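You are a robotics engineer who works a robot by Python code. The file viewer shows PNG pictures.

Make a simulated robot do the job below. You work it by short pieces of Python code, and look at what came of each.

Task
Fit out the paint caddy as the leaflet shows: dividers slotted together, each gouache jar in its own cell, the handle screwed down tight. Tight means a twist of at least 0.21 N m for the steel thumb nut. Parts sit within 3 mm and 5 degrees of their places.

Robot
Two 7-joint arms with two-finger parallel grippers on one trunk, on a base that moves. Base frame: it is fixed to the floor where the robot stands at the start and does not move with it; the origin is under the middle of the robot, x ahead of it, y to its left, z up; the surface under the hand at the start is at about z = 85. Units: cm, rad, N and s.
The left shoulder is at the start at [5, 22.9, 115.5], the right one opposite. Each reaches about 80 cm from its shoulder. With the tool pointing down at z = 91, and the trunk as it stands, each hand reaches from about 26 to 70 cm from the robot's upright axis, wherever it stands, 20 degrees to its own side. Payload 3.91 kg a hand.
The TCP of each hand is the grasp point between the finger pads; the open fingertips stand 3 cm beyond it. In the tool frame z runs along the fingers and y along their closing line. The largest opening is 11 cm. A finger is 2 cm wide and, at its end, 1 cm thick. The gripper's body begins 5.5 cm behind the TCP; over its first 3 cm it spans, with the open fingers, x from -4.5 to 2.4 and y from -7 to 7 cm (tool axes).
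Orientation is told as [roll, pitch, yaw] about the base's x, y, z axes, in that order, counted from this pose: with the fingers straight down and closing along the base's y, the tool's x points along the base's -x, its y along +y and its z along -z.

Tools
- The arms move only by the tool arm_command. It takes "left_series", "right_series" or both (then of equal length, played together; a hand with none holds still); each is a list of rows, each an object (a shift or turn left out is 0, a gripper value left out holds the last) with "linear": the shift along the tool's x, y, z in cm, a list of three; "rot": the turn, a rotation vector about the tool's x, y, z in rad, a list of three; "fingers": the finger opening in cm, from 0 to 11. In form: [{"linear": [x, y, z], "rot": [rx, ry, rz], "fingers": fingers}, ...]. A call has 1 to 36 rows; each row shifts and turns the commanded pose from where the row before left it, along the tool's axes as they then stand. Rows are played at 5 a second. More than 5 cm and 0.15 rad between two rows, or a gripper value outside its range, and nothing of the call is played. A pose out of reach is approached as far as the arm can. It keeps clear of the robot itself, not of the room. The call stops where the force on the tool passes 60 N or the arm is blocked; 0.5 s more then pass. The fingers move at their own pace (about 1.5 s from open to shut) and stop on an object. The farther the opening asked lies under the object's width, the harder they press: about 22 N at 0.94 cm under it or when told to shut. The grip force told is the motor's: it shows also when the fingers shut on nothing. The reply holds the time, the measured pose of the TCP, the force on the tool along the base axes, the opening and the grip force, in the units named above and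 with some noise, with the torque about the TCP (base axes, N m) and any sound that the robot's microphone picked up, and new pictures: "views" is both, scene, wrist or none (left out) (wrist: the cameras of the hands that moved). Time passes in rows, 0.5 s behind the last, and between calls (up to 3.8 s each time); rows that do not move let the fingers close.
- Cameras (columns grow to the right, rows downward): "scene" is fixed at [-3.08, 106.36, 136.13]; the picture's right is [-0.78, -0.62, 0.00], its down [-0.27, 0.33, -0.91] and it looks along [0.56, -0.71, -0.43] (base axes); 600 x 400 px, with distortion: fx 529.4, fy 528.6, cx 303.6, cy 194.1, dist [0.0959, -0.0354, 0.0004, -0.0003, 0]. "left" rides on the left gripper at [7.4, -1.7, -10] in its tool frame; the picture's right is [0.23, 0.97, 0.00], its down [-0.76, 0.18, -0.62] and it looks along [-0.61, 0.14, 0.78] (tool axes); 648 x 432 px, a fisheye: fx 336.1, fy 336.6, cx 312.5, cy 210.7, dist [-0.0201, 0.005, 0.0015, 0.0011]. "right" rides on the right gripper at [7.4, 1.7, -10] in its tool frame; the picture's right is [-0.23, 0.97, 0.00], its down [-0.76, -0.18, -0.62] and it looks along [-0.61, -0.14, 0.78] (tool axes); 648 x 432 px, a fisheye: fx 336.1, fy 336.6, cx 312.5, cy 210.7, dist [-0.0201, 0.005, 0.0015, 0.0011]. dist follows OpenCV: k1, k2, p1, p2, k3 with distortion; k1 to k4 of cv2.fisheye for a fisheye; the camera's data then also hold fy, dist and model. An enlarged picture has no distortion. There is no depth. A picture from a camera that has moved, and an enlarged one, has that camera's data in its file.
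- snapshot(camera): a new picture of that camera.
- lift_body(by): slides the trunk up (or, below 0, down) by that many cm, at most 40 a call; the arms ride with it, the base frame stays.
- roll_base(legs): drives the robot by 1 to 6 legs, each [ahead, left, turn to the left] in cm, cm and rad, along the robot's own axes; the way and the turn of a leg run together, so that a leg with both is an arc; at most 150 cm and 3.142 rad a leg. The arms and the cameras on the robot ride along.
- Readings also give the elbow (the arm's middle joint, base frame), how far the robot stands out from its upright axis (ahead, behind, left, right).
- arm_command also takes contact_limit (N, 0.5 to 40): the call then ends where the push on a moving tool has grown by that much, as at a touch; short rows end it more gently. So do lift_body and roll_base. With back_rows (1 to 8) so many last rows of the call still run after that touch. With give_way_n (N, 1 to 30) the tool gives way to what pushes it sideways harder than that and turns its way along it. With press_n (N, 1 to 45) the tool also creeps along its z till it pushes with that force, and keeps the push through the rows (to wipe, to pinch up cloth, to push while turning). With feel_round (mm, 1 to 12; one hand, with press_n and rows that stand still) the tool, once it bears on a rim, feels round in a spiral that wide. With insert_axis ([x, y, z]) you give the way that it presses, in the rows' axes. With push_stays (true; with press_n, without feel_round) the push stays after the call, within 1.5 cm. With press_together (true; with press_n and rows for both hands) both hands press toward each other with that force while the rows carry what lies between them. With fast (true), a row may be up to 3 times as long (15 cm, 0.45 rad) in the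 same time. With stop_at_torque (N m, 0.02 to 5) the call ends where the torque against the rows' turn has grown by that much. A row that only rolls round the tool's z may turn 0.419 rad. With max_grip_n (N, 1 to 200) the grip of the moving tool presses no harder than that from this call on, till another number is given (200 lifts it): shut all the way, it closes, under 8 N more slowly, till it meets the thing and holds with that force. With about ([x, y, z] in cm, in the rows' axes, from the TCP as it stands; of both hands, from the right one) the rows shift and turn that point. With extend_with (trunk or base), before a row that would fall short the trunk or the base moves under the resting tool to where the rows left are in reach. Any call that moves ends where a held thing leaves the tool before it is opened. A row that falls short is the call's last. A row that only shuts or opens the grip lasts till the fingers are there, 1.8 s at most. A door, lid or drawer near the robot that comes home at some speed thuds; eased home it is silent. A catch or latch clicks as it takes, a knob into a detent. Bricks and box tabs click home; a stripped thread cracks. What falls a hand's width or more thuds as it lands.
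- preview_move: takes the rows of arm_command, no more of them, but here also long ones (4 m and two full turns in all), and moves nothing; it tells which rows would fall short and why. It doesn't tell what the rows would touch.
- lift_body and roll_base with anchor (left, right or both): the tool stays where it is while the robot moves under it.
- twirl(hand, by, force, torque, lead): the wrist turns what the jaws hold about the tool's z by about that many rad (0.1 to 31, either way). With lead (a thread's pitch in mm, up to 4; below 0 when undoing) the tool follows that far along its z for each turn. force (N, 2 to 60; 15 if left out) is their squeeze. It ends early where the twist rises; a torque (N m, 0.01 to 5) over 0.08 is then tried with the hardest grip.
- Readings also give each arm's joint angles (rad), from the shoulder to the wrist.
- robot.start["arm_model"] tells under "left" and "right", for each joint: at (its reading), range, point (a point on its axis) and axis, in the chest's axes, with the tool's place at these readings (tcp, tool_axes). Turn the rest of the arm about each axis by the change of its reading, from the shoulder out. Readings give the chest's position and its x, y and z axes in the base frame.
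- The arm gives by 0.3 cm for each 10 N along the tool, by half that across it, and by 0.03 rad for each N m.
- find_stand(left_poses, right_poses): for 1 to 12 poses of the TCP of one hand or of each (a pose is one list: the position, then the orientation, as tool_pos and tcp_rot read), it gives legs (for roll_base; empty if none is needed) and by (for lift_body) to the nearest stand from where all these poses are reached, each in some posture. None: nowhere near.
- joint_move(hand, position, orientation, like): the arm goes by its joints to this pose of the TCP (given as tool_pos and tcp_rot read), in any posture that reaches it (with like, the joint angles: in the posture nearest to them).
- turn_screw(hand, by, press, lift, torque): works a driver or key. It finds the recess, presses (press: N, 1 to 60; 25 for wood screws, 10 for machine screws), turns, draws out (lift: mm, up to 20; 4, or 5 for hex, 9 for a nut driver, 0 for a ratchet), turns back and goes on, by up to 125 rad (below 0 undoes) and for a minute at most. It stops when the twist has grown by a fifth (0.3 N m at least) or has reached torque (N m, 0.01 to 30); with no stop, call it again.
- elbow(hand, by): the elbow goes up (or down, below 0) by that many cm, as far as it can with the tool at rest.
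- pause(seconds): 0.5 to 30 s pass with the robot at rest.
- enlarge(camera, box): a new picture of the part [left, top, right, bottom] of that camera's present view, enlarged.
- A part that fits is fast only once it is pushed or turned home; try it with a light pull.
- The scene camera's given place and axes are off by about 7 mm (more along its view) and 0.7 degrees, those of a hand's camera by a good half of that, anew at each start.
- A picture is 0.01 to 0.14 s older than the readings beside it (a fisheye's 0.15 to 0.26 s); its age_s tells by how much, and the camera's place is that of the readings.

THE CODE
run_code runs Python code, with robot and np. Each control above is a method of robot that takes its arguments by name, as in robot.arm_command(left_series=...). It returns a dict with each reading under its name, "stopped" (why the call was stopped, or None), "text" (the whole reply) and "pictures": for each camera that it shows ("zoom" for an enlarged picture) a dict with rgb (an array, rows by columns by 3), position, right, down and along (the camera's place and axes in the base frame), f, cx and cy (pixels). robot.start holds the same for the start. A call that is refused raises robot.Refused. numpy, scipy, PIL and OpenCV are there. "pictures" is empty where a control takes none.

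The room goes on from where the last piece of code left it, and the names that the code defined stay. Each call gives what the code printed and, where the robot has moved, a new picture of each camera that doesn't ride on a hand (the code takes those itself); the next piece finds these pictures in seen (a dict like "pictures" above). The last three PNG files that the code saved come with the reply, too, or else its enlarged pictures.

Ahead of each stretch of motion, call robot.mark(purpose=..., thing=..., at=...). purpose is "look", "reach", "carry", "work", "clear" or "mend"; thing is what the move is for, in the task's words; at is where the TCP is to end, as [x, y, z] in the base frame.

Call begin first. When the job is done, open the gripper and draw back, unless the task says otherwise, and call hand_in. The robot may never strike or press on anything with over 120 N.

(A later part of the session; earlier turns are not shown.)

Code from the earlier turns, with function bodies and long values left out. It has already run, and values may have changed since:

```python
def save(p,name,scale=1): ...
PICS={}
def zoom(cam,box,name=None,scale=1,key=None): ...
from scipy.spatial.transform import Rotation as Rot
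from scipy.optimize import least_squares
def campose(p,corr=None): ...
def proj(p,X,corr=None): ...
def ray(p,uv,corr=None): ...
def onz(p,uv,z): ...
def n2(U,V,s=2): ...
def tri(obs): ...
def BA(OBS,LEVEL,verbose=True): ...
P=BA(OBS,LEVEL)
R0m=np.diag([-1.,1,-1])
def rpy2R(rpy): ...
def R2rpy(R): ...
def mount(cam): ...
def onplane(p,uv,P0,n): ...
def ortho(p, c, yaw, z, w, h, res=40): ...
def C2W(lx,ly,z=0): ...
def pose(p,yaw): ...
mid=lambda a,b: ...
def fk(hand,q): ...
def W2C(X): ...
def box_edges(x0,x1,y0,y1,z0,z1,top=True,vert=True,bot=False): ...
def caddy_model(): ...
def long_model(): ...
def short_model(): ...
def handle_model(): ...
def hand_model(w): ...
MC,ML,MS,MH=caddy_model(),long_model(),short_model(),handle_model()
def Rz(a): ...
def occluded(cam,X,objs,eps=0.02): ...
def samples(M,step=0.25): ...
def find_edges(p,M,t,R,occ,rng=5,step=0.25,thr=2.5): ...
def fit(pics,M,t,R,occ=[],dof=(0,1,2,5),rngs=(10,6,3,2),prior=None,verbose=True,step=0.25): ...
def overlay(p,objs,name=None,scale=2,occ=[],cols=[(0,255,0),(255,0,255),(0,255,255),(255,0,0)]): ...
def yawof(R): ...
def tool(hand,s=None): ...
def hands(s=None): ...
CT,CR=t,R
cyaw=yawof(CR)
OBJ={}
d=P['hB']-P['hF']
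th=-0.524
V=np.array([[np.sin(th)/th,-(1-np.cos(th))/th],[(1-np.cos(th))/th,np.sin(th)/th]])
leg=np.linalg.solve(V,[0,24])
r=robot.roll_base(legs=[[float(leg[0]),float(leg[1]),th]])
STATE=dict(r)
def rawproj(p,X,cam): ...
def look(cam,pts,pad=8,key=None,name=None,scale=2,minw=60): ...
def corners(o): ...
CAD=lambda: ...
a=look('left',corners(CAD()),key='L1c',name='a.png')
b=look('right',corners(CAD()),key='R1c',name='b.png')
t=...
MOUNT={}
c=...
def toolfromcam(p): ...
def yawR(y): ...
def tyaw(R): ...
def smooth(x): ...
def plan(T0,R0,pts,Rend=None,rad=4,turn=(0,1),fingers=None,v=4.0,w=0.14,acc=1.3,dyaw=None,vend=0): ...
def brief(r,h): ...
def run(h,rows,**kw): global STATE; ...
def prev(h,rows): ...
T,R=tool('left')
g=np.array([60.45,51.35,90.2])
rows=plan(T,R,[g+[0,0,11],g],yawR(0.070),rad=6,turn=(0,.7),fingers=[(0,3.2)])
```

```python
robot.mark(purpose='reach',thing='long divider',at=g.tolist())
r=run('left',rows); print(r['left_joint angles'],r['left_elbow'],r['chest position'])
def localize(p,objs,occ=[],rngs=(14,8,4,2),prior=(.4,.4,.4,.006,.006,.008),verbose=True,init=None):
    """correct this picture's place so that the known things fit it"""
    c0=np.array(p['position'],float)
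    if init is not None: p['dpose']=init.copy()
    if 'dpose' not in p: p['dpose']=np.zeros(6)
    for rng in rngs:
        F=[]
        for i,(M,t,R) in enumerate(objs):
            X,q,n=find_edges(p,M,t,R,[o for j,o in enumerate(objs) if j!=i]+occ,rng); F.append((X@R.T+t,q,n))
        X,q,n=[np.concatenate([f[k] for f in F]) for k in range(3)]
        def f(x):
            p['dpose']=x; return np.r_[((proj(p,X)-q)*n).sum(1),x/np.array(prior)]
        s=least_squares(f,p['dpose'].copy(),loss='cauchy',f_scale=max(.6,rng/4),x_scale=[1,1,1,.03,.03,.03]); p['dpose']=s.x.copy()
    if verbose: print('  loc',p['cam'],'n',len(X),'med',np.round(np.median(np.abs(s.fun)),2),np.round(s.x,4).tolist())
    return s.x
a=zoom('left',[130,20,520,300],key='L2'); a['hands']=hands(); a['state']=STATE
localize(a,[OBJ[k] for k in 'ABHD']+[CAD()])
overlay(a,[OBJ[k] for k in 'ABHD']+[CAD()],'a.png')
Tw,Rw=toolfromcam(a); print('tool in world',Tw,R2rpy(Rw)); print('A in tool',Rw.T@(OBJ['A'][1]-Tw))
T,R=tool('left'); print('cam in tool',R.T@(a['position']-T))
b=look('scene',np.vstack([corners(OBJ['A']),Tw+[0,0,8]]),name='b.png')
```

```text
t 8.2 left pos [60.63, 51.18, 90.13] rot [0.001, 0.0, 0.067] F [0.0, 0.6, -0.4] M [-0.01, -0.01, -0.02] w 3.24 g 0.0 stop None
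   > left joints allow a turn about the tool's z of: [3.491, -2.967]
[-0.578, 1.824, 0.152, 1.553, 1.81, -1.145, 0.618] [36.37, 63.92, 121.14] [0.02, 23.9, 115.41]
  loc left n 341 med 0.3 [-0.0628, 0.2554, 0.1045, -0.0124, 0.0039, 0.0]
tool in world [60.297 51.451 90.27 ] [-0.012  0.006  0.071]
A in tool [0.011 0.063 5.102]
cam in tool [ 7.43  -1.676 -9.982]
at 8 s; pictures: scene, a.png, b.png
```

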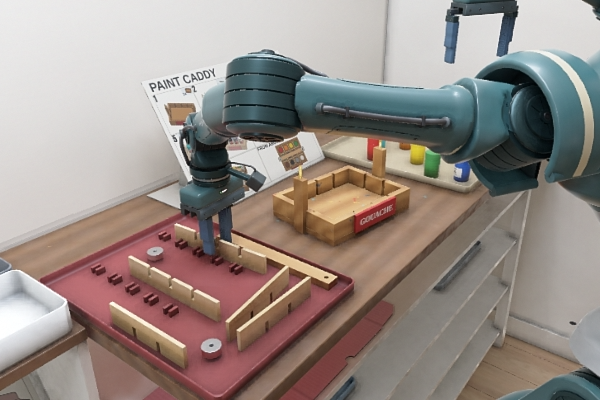

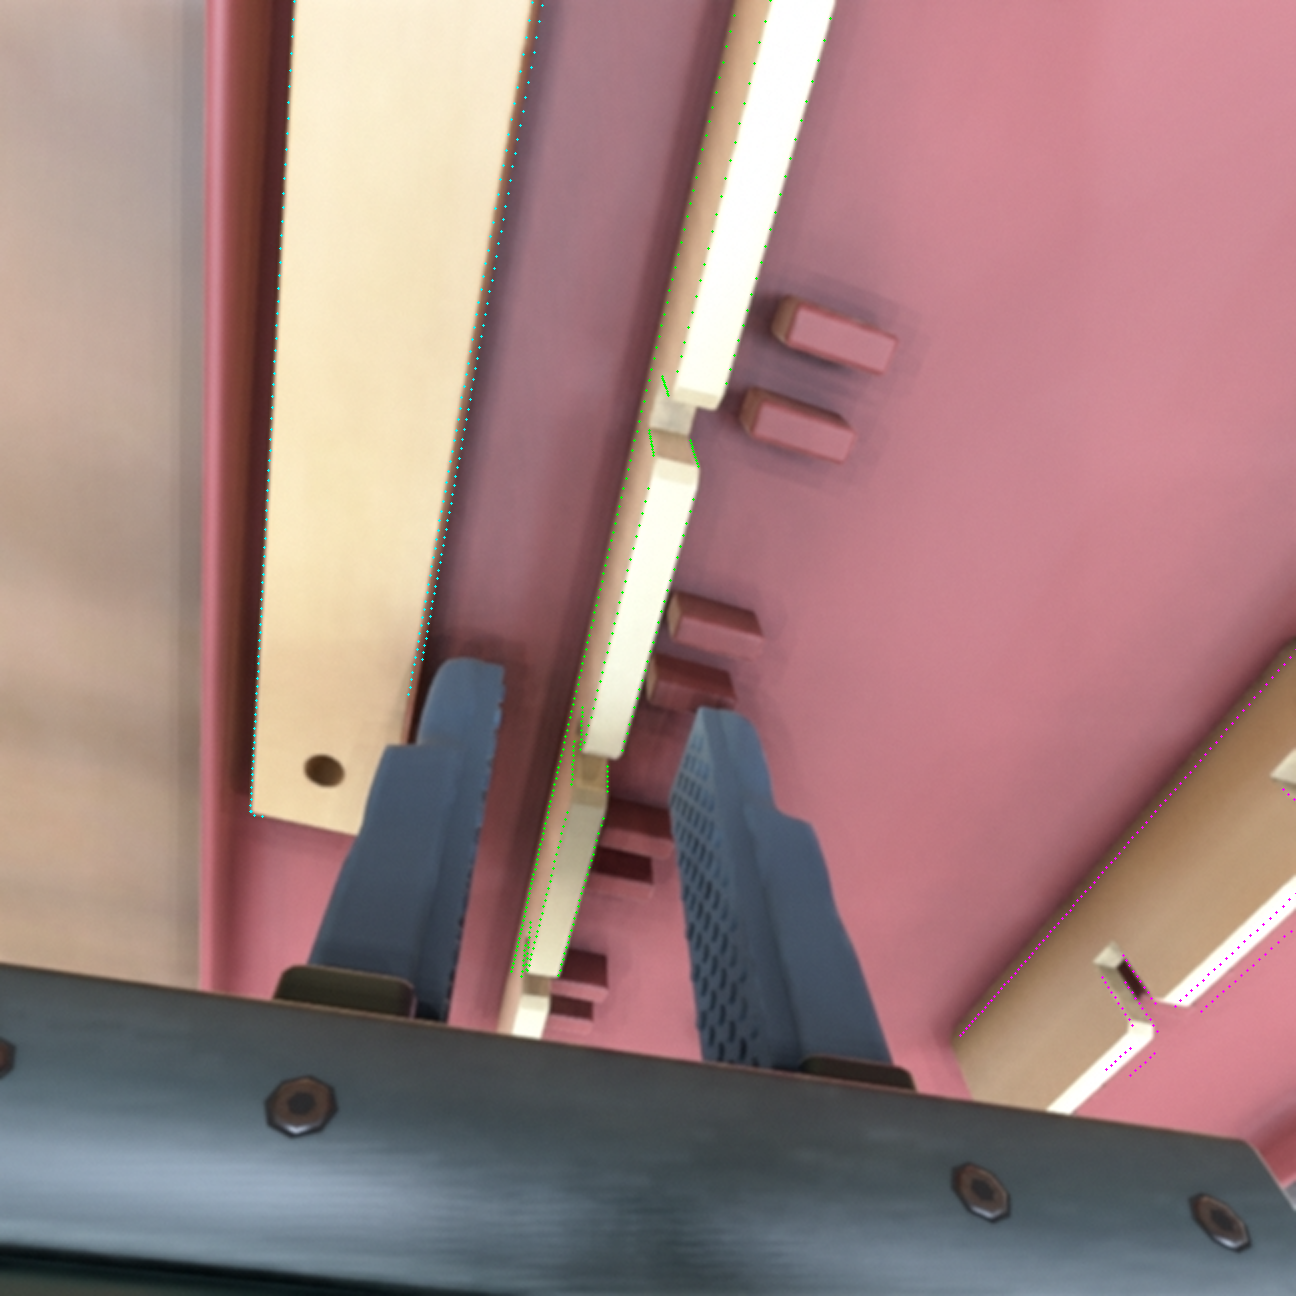

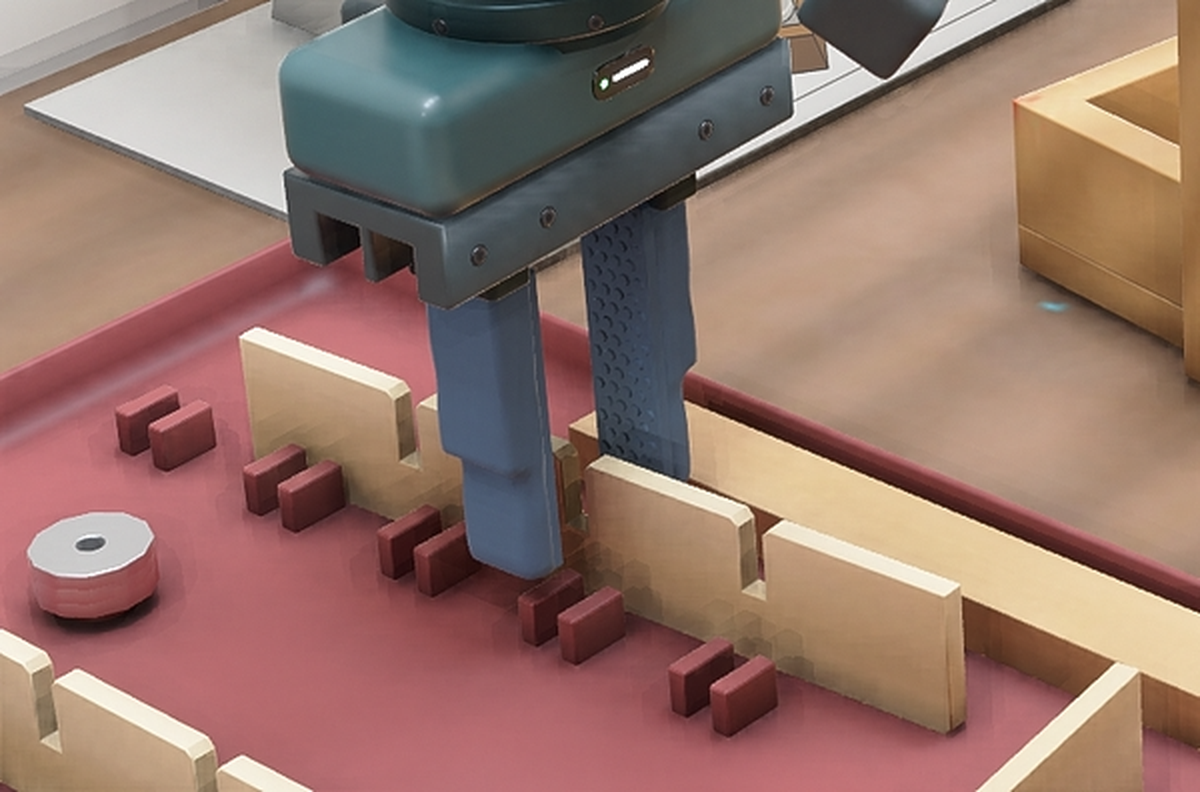

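```python
def C2W(lx,ly,z): return np.r_[(CT+CR@[lx,ly,0])[:2],z]
def W2C(X): return CR.T@(np.array(X)-CT)
def bel(h,T,yaw):
    r=STATE[h+'_tcp_rot']; return np.array(T,float),rpy2R([r[0],r[1],yaw])
robot.mark(purpose='reach',thing='long divider',at=g.tolist())
r=run('left',[{'fingers':0.0}])
T,R=bel('left',[60.297,51.451,90.27],0.071)
goal=C2W(2.6,0,95.7); gy=cyaw+np.pi/2
rows=plan(T,R,[T+[0,0,17],np.r_[goal[:2],107.5],goal],yawR(gy),rad=[7,6],turn=(.15,.78))
prev('left',rows)
robot.mark(purpose='carry',thing='long divider',at=goal.tolist())
r=run('left',rows); print(r['left_joint angles'],goal,gy)
def fitrel(pics,name,est,known,dof=(0,1,2,3,4,5),prior=(.5,.5,.5,.02,.02,.02),rngs=(12,8,4,2)):
    return fit(pics,*est,occ=known,dof=dof,prior=prior,rngs=rngs)
est=(ML,goal-[0,0,5.1],Rz(gy))
s1=look('scene',np.vstack([corners(est),corners(CAD())]),name='a.png',pad=4)
r1=look('right',np.vstack([corners(est),corners(CAD())]),name='b.png')
l1=zoom('left',[200,0,480,230],'c.png',2); l1['hands']=hands()
```

```text
t 9.0 left pos [60.63, 51.18, 90.11] rot [-0.001, 0.0, 0.067] F [0.07, -0.25, 0.09] M [0.0, 0.0, 0.05] w 0.56 g 22.0 stop None
   > left joints allow a turn about the tool's z of: [3.491, -2.967]
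18 rows; every row is in reach
t 13.0 left pos [55.62, 22.75, 95.54] rot [0.001, 0.004, 1.415] F [-0.9, 0.8, -0.1] M [0.03, 0.04, -0.04] w 0.53 g 22.2 stop None
   > left joints allow a turn about the tool's z of: [5.585, -0.349]
[-0.956, 2.463, 0.628, 1.676, 2.051, -1.052, 2.58] [55.362 22.899 95.7  ] 1.4140560873551924
at 13 s; pictures: scene, a.png, b.png, c.png
```

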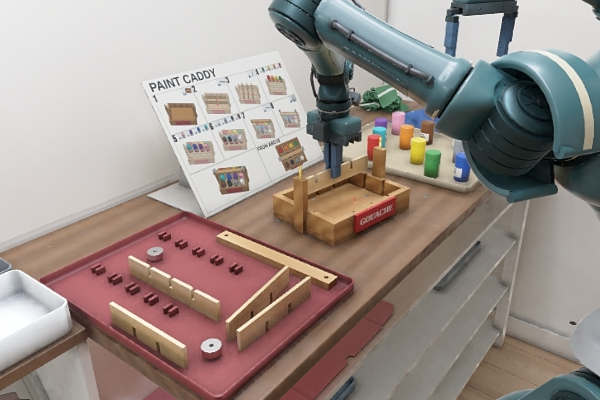

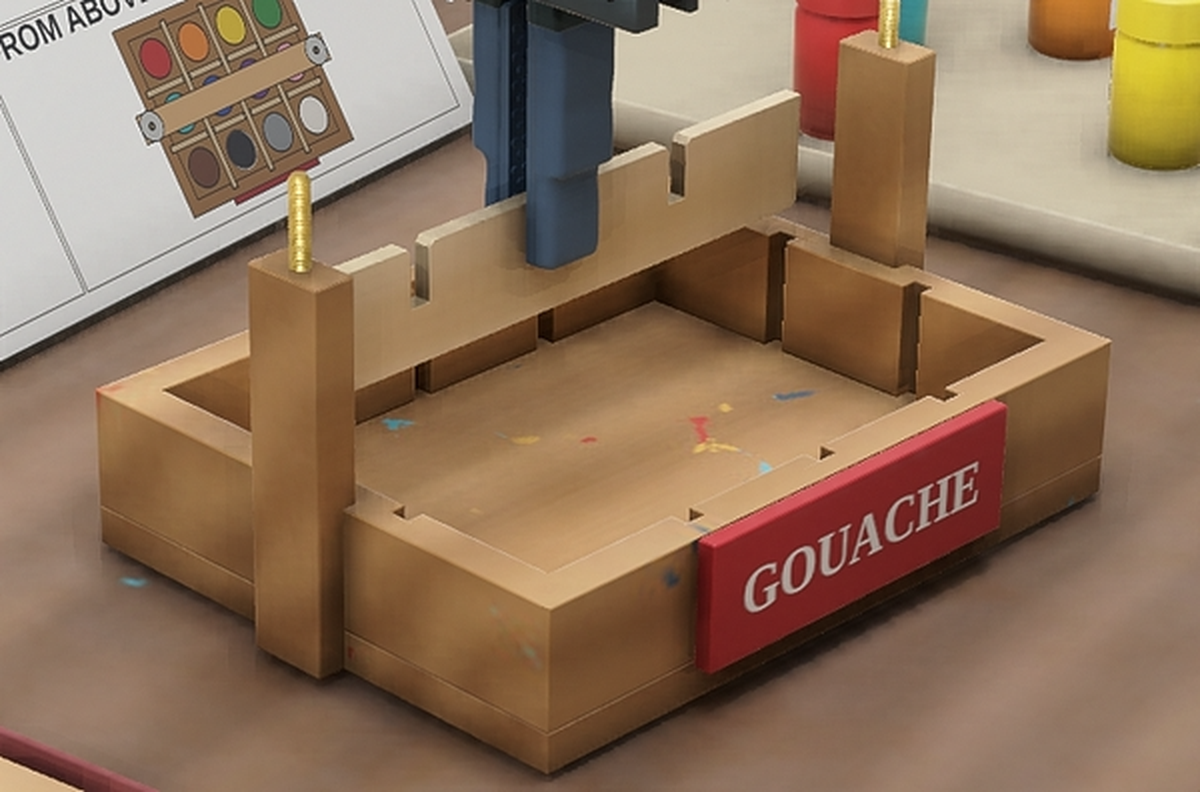

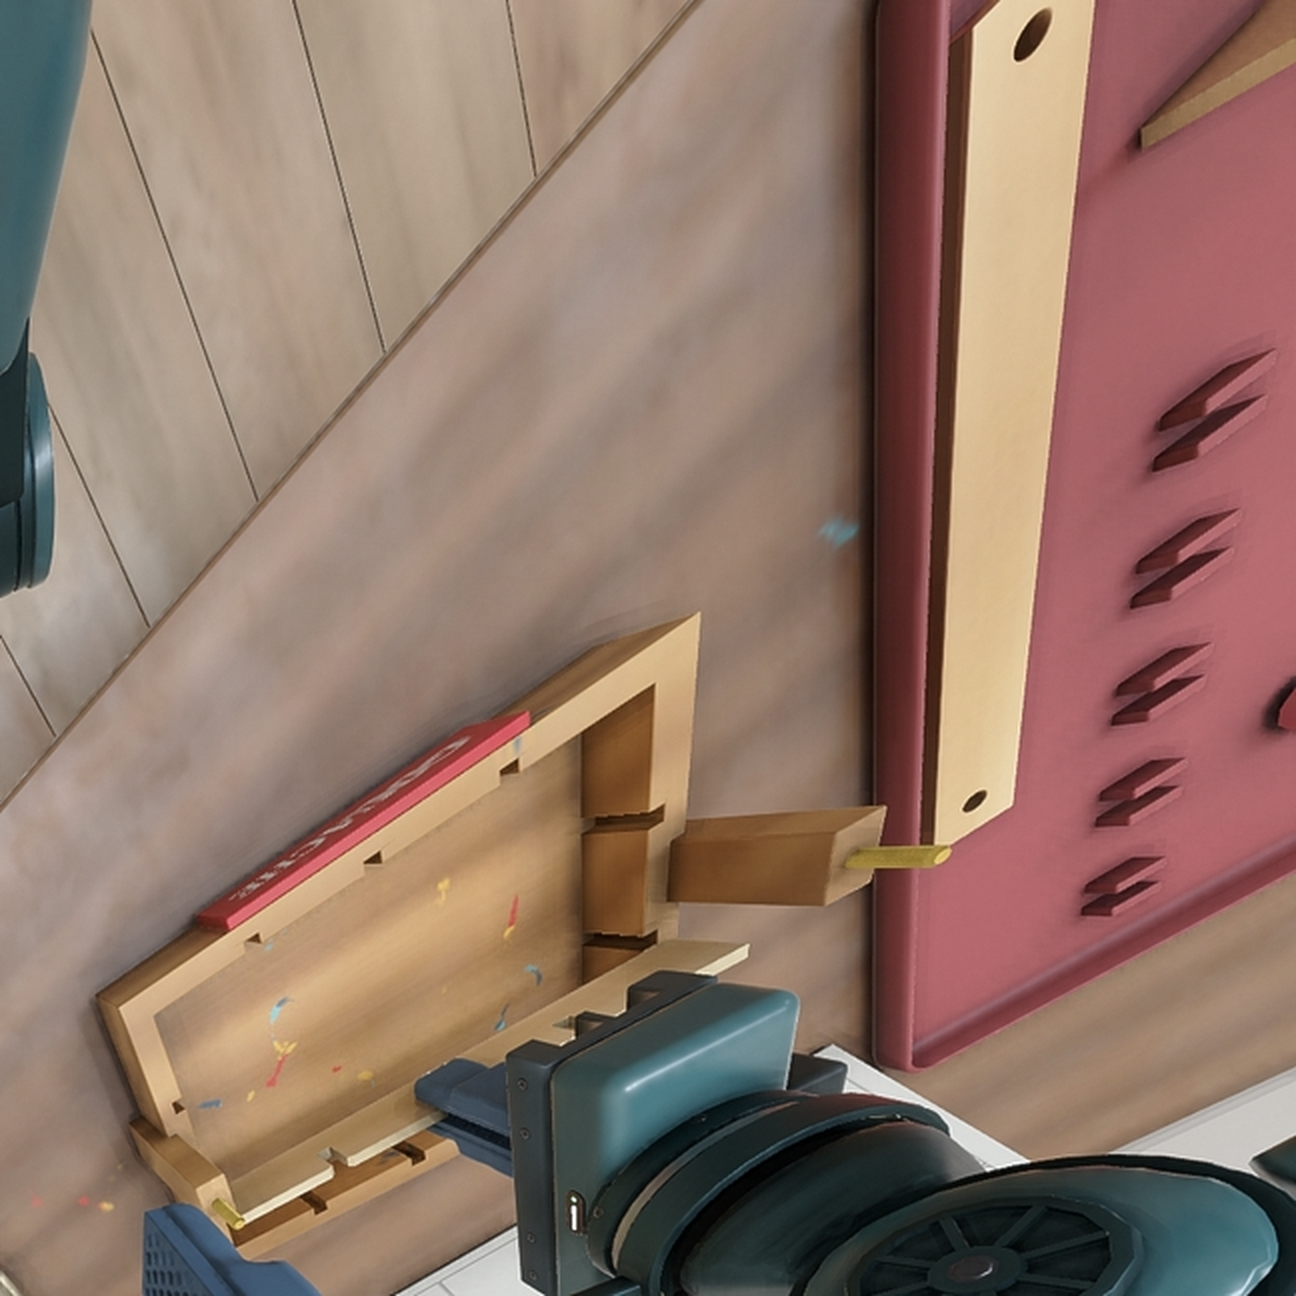

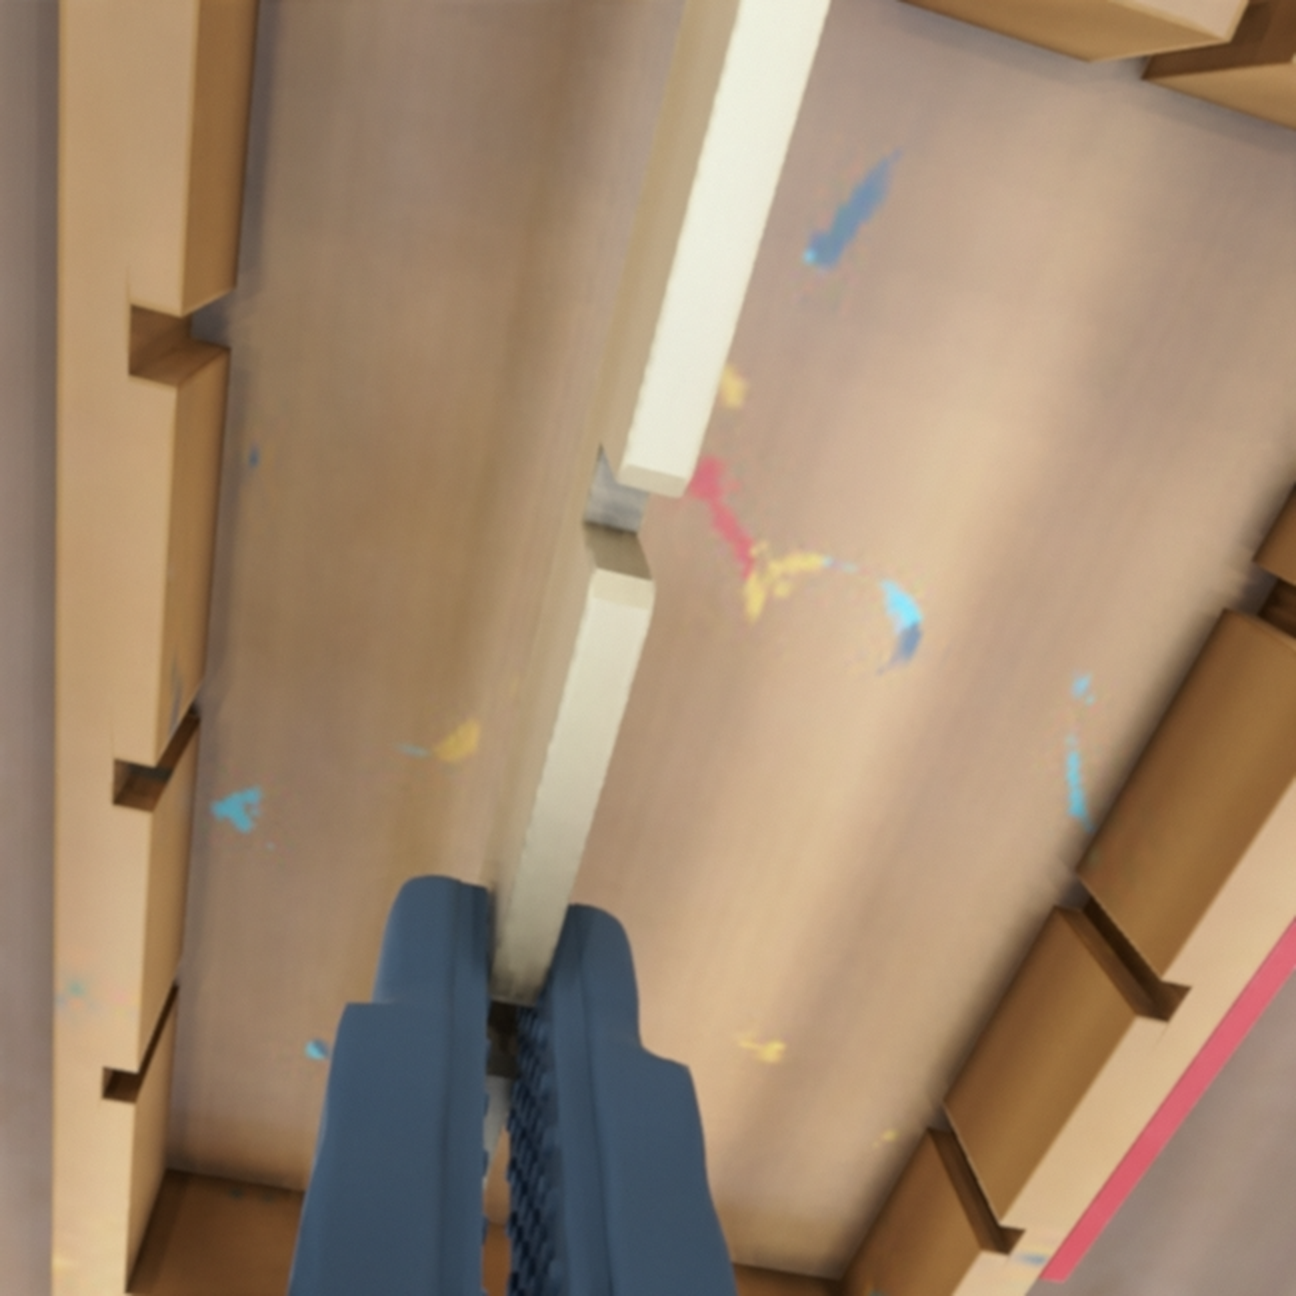

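```python
def relpose(t,R,base=0):
    return W2C(t),Rot.from_matrix(Rz(-base)@CR.T@R).as_rotvec()
def measure(est,base,known,lboxes=([200,0,480,230],),show=True,hand='left',other='right',ends=None):
    M,t,R=est; L=np.abs(M['E'][...,0]).max()
    ss=[look('scene',np.vstack([corners(est),corners(CAD())]),pad=4)]
    rr=[look(other,np.vstack([corners(est),corners(CAD())]))]
    for s in (1,-1):
        pts=t+np.array([[s*L,0,-4],[s*L,0,4],[s*L-3,3,0],[s*L+3,-3,0],[s*L+3,3,0],[s*L-3,-3,0]])@R.T
        ss.append(look('scene',pts,minw=90)); rr.append(look(other,pts,minw=80))
    ll=[]
    for b in lboxes:
        p=zoom(hand,b); p['hands']=hands(); ll.append(p)
    for grp in (ss,rr,ll):
        x=localize(grp[0],known,occ=[est],rngs=(14,8,4,2) if grp is ll else (6,4,2),verbose=show)
        for p in grp[1:]: p['dpose']=x.copy()
    pics=ss+rr+ll
    t,R=fit(pics,M,t,R,occ=known,dof=range(6),prior=(.5,.5,.5,.02,.02,.02),rngs=(12,8,4,2),verbose=show)
    if show:
        for nm,grp in (('scene+other',ss+rr),('hand+scene',ss+ll),('hand+other',rr+ll)):
            t1,R1=fit(grp,M,t,R,occ=known,dof=range(6),prior=(.5,.5,.5,.02,.02,.02),rngs=(3,2),verbose=False); a,b=relpose(t1,R1,base); print('  ',nm,a,np.round(b,4).tolist())
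    a,b=relpose(t,R,base); print('REL',a,np.round(b,4).tolist())
    return (M,t,R),ss,rr,ll
e,ss,rr,ll=measure(est,np.pi/2,[CAD()])
overlay(ss[2],[e,CAD()],'a.png'); overlay(rr[1],[e,CAD()],'b.png'); overlay(ll[0],[e,CAD()],'c.png')
Tw,Rw=toolfromcam(ll[0]); print('tool',Tw,R2rpy(Rw),'held',Rw.T@(e[1]-Tw))
```

```text
loc scene n 725 med 0.32 [0.0213, -0.1432, -0.0065, 0.001, -0.0005, 0.0001]
  loc right n 504 med 0.16 [-0.1259, 0.2216, -0.0204, -0.0034, -0.0004, -0.0004]
  loc left n 474 med 0.16 [0.1125, -0.0444, 0.2492, 0.0024, -0.0, 0.0015]
  fit n [208, 178, 207, 126, 1, 63] med 0.17
   scene+other [ 3.042 -0.472  5.495] [-0.0172, 0.0056, 0.0043]
   hand+scene [ 2.754 -0.151  5.682] [-0.0237, 0.0035, 0.0075]
   hand+other [ 2.728 -0.253  5.904] [-0.0035, 0.0093, 0.0061]
REL [ 2.772 -0.168  5.678] [-0.0272, 0.004, 0.0069]
tool [55.449 22.639 95.883] [-0.001  0.003  1.419] held [-0.092 -0.039  5.204]
at 13 s; pictures: a.png, b.png, c.png
```

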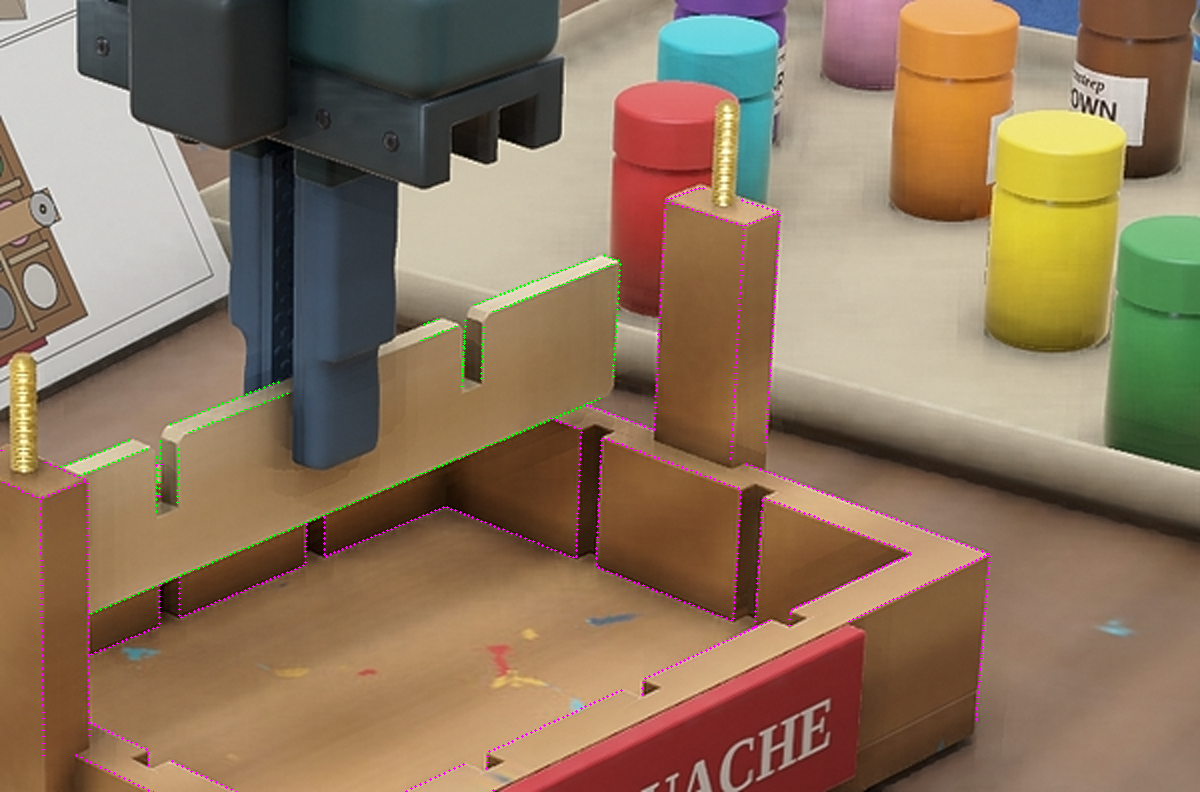

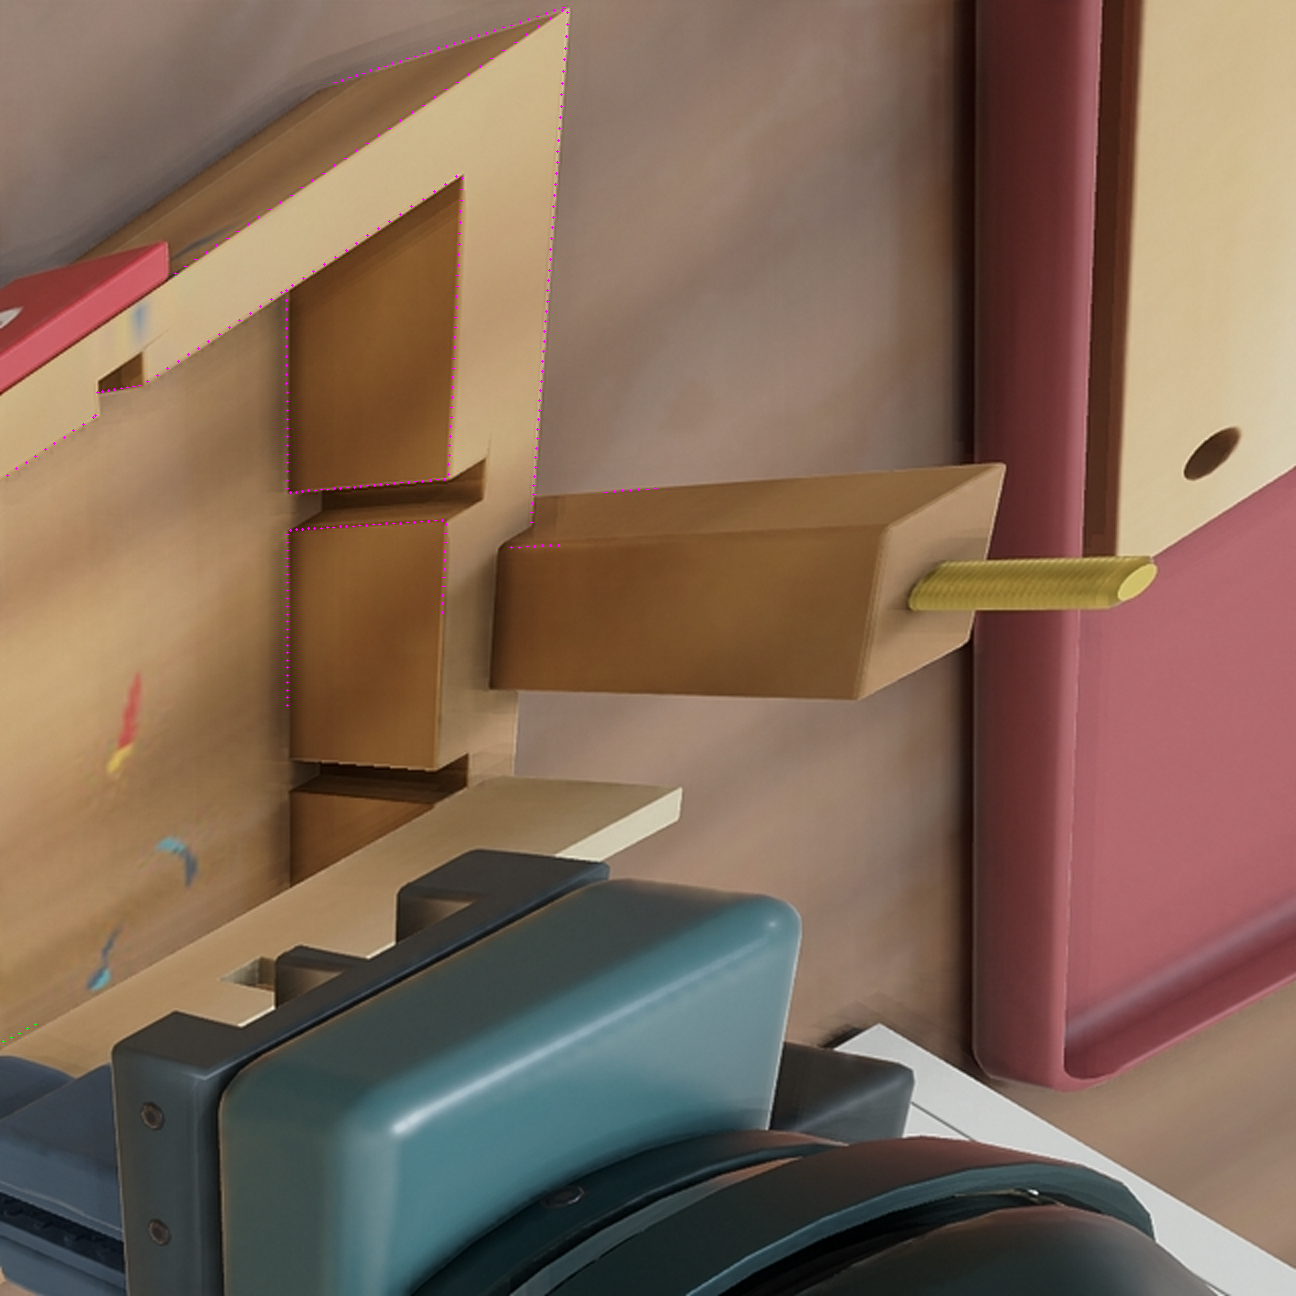

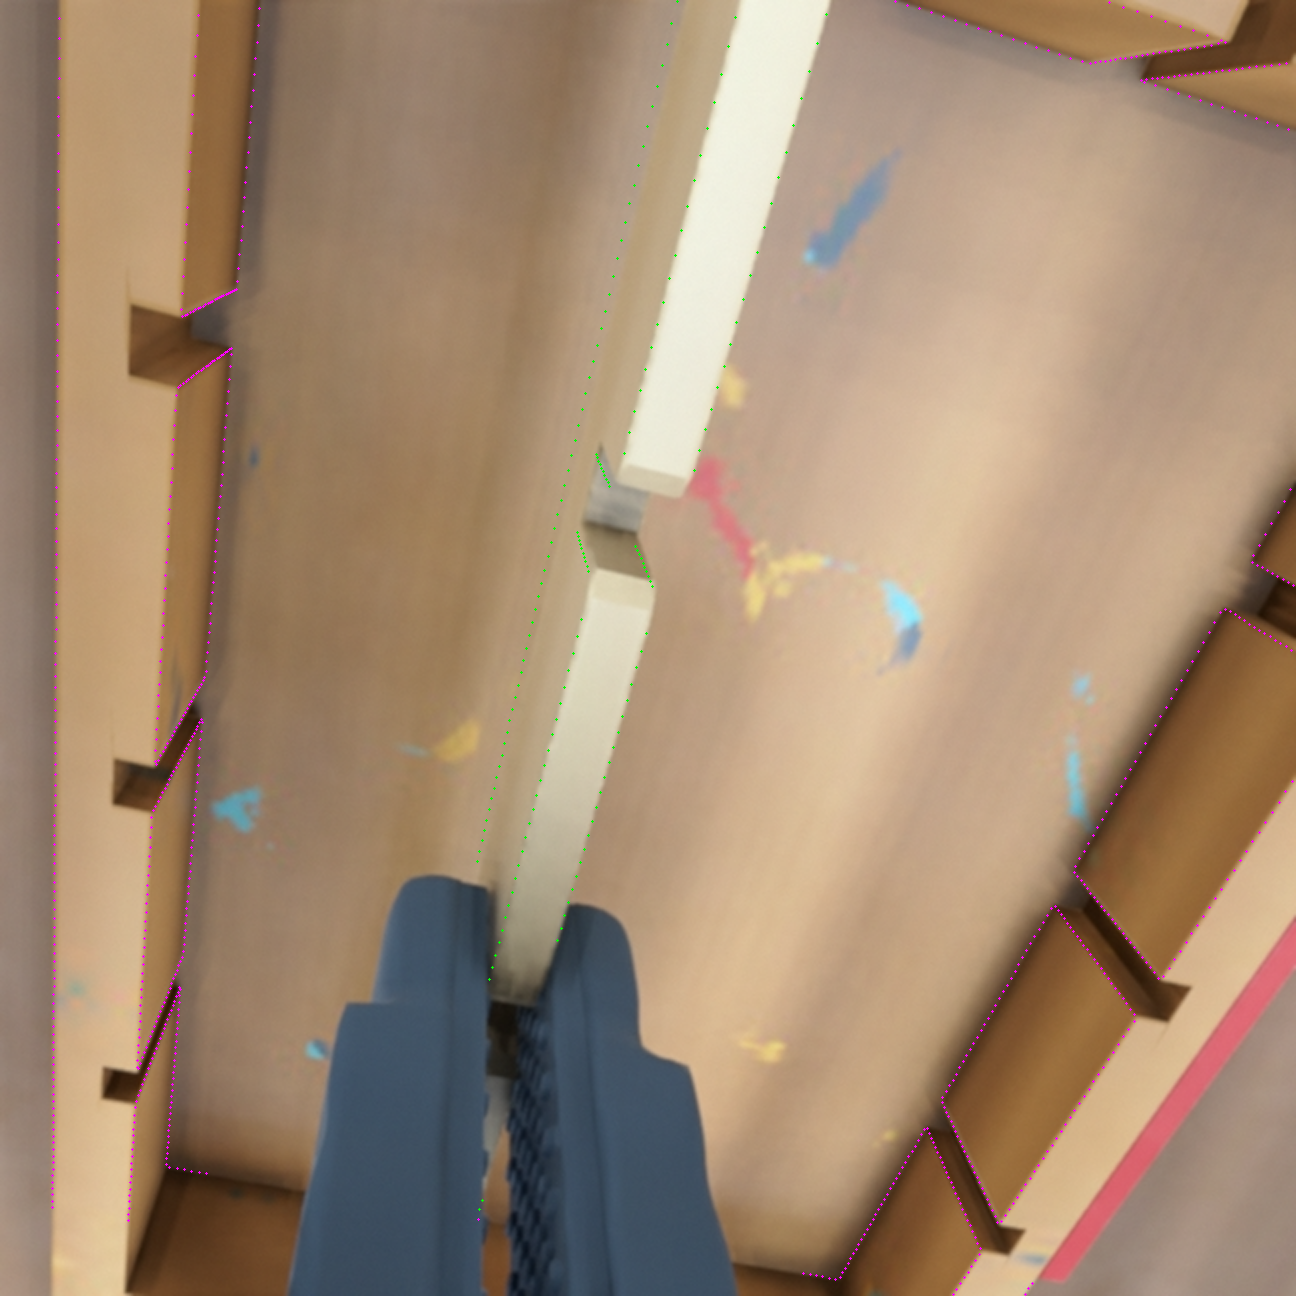

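```python
def hand_model(w):
    B=[(-2.6,2.6,-7.2,7.2,-8,-5.4),(-3.2,3.2,-7.2,7.2,-11.5,-7.3),(-5.5,5.5,-5.5,5.5,-26,-11),(-4.8,0,-2.5,2.5,-11,-5.6)]
    for s in (1,-1):
        B.append((-1.15,1.15,*sorted((s*(w/2+.0),s*(w/2+1.15))),-5.5,3.1)); B.append((-1.25,1.25,*sorted((s*(w/2+.0),s*(w/2+1.7))),-5.5,1.0))
    return dict(E=np.zeros((0,2,3)),B=np.array(B,float))
def samples_px(p,M,t,R,px=3.0):
    c,Rc=campose(p); X=[];D=[]
    for a,b in M['E']:
        L=np.linalg.norm(b-a); m=R@((a+b)/2)+t; v=m-c; dist=max(v@Rc[:,2],5); d=R@((b-a)/L)
        fs=np.linalg.norm(np.cross(d,v/np.linalg.norm(v))); n=int(min(120,L*fs*p['f']/dist/px))
        for s in (np.arange(n)+.5)/max(n,1): X.append(a+s*(b-a)); D.append((b-a)/L)
    return np.array(X).reshape(-1,3),np.array(D).reshape(-1,3)
import inspect
_fe=find_edges
def find_edges(p,M,t,R,occ,rng=5,step=0.25,thr=3.0):
    global samples
    s0=samples; XD=samples_px(p,M,t,R); samples=lambda M_,st=0: XD
    try: return _fe(p,M,t,R,occ,rng,step,thr)
    finally: samples=s0
def long_model(TH=0.58,nw=0.34,L=10.6):
    h=TH/2; xs=[-L,-5.2-nw,-5.2+nw,-nw,nw,5.2-nw,5.2+nw,L]; E=[];B=[(-L,L,-h,h,0,1.8)]
    for i in range(0,8,2):
        a,b=xs[i],xs[i+1]; B.append((a,b,-h,h,0,3.4)); B.append((a+(.2 if i else 0),b-(.2 if i<6 else 0),-h,h,0,3.6))
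        for s in (h,-h): E.append(((a+.25,s,3.6),(b-.25,s,3.6)))
    for s in (h,-h):
        E.append(((-L+.4,s,0),(L-.4,s,0)))
        for x in xs[1:-1]: E.append(((x,s,1.85),(x,s,3.35)))
        for x in (-L,L): E.append(((x,s,.4),(x,s,3.6)))
        for x in (-5.2,0,5.2): E.append(((x-nw+.05,s,1.8),(x+nw-.05,s,1.8)))
    for x in xs[1:-1]:
        E.append(((x,-h+.05,3.4),(x,h-.05,3.4))); E.append(((x,-h+.05,1.8),(x,h-.05,1.8)))
    for x in (-L,L): E.append(((x,-h+.05,3.6),(x,h-.05,3.6)))
    return dict(E=np.array(E,float),B=np.array(B,float))
ML=long_model()
est=(ML,e[1],Rz(yawof(e[2])))
def measure(est,base,known,lboxes=([200,0,480,230],[290,0,420,130]),show=True,hand='left',other='right',prior=(.5,.5,.5,.002,.01,.01)):
    M,t,R=est; L=np.abs(M['E'][...,0]).max()
    ss=[look('scene',np.vstack([corners(est),corners(CAD())]),pad=4)]
    rr=[look(other,np.vstack([corners(est),corners(CAD())]))]
    for s in (1,-1):
        pts=t+np.array([[s*L,0,-4],[s*L,0,4],[s*L-3,3,0],[s*L+3,-3,0],[s*L+3,3,0],[s*L-3,-3,0]])@R.T
        ss.append(look('scene',pts,minw=90)); rr.append(look(other,pts,minw=80))
    ll=[]
    for b in lboxes:
        p=zoom(hand,b); p['hands']=hands(); ll.append(p)
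    for grp in (ss,rr,ll):
        x=localize(grp[0],known,occ=[est],rngs=(14,8,4,2) if grp is ll else (6,4,2),verbose=show)
        for p in grp[1:]: p['dpose']=x.copy()
    pics=ss+rr+ll
    t,R=fit(pics,M,t,R,occ=known,dof=range(6),prior=prior,rngs=(12,8,4,2),verbose=show)
    if show:
        for nm,grp in (('scene+other',ss+rr),('hand+scene',ss+ll),('hand+other',rr+ll)):
            t1,R1=fit(grp,M,t,R,occ=known,dof=range(6),prior=prior,rngs=(3,2),verbose=False); a,b=relpose(t1,R1,base); print('  ',nm,a,np.round(b,4).tolist())
    a,b=relpose(t,R,base); print('REL',a,np.round(b,4).tolist())
    return (M,t,R),ss,rr,ll
e,ss,rr,ll=measure(est,np.pi/2,[CAD()])
overlay(ll[1],[e,CAD()],'a.png'); overlay(rr[1],[e,CAD()],'b.png'); overlay(ll[0],[e,CAD()],'c.png')
Tw,Rw=toolfromcam(ll[0]); print('tool',Tw,R2rpy(Rw),'held',Rw.T@(e[1]-Tw))
```

```text
loc scene n 884 med 0.32 [0.0215, -0.1412, -0.001, 0.001, -0.0004, 0.0001]
  loc right n 419 med 0.23 [-0.0718, 0.1365, -0.0707, -0.0015, 0.0003, 0.0003]
  loc left n 946 med 0.14 [0.112, -0.0371, 0.2495, 0.0021, -0.0, 0.0015]
  fit n [195, 196, 227, 96, 192, 325, 313] med 0.39
   scene+other [ 2.832 -0.315  5.701] [-0.0075, 0.0231, 0.0054]
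   hand+scene [ 2.717 -0.347  5.799] [-0.0068, 0.0253, 0.0101]
   hand+other [ 2.735 -0.304  5.923] [-0.0067, 0.01, 0.0076]
REL [ 2.721 -0.348  5.808] [-0.0073, 0.0249, 0.0099]
tool [55.448 22.644 95.881] [-0.001  0.004  1.419] held [0.091 0.011 5.072]
at 13 s; pictures: a.png, b.png, c.png
```

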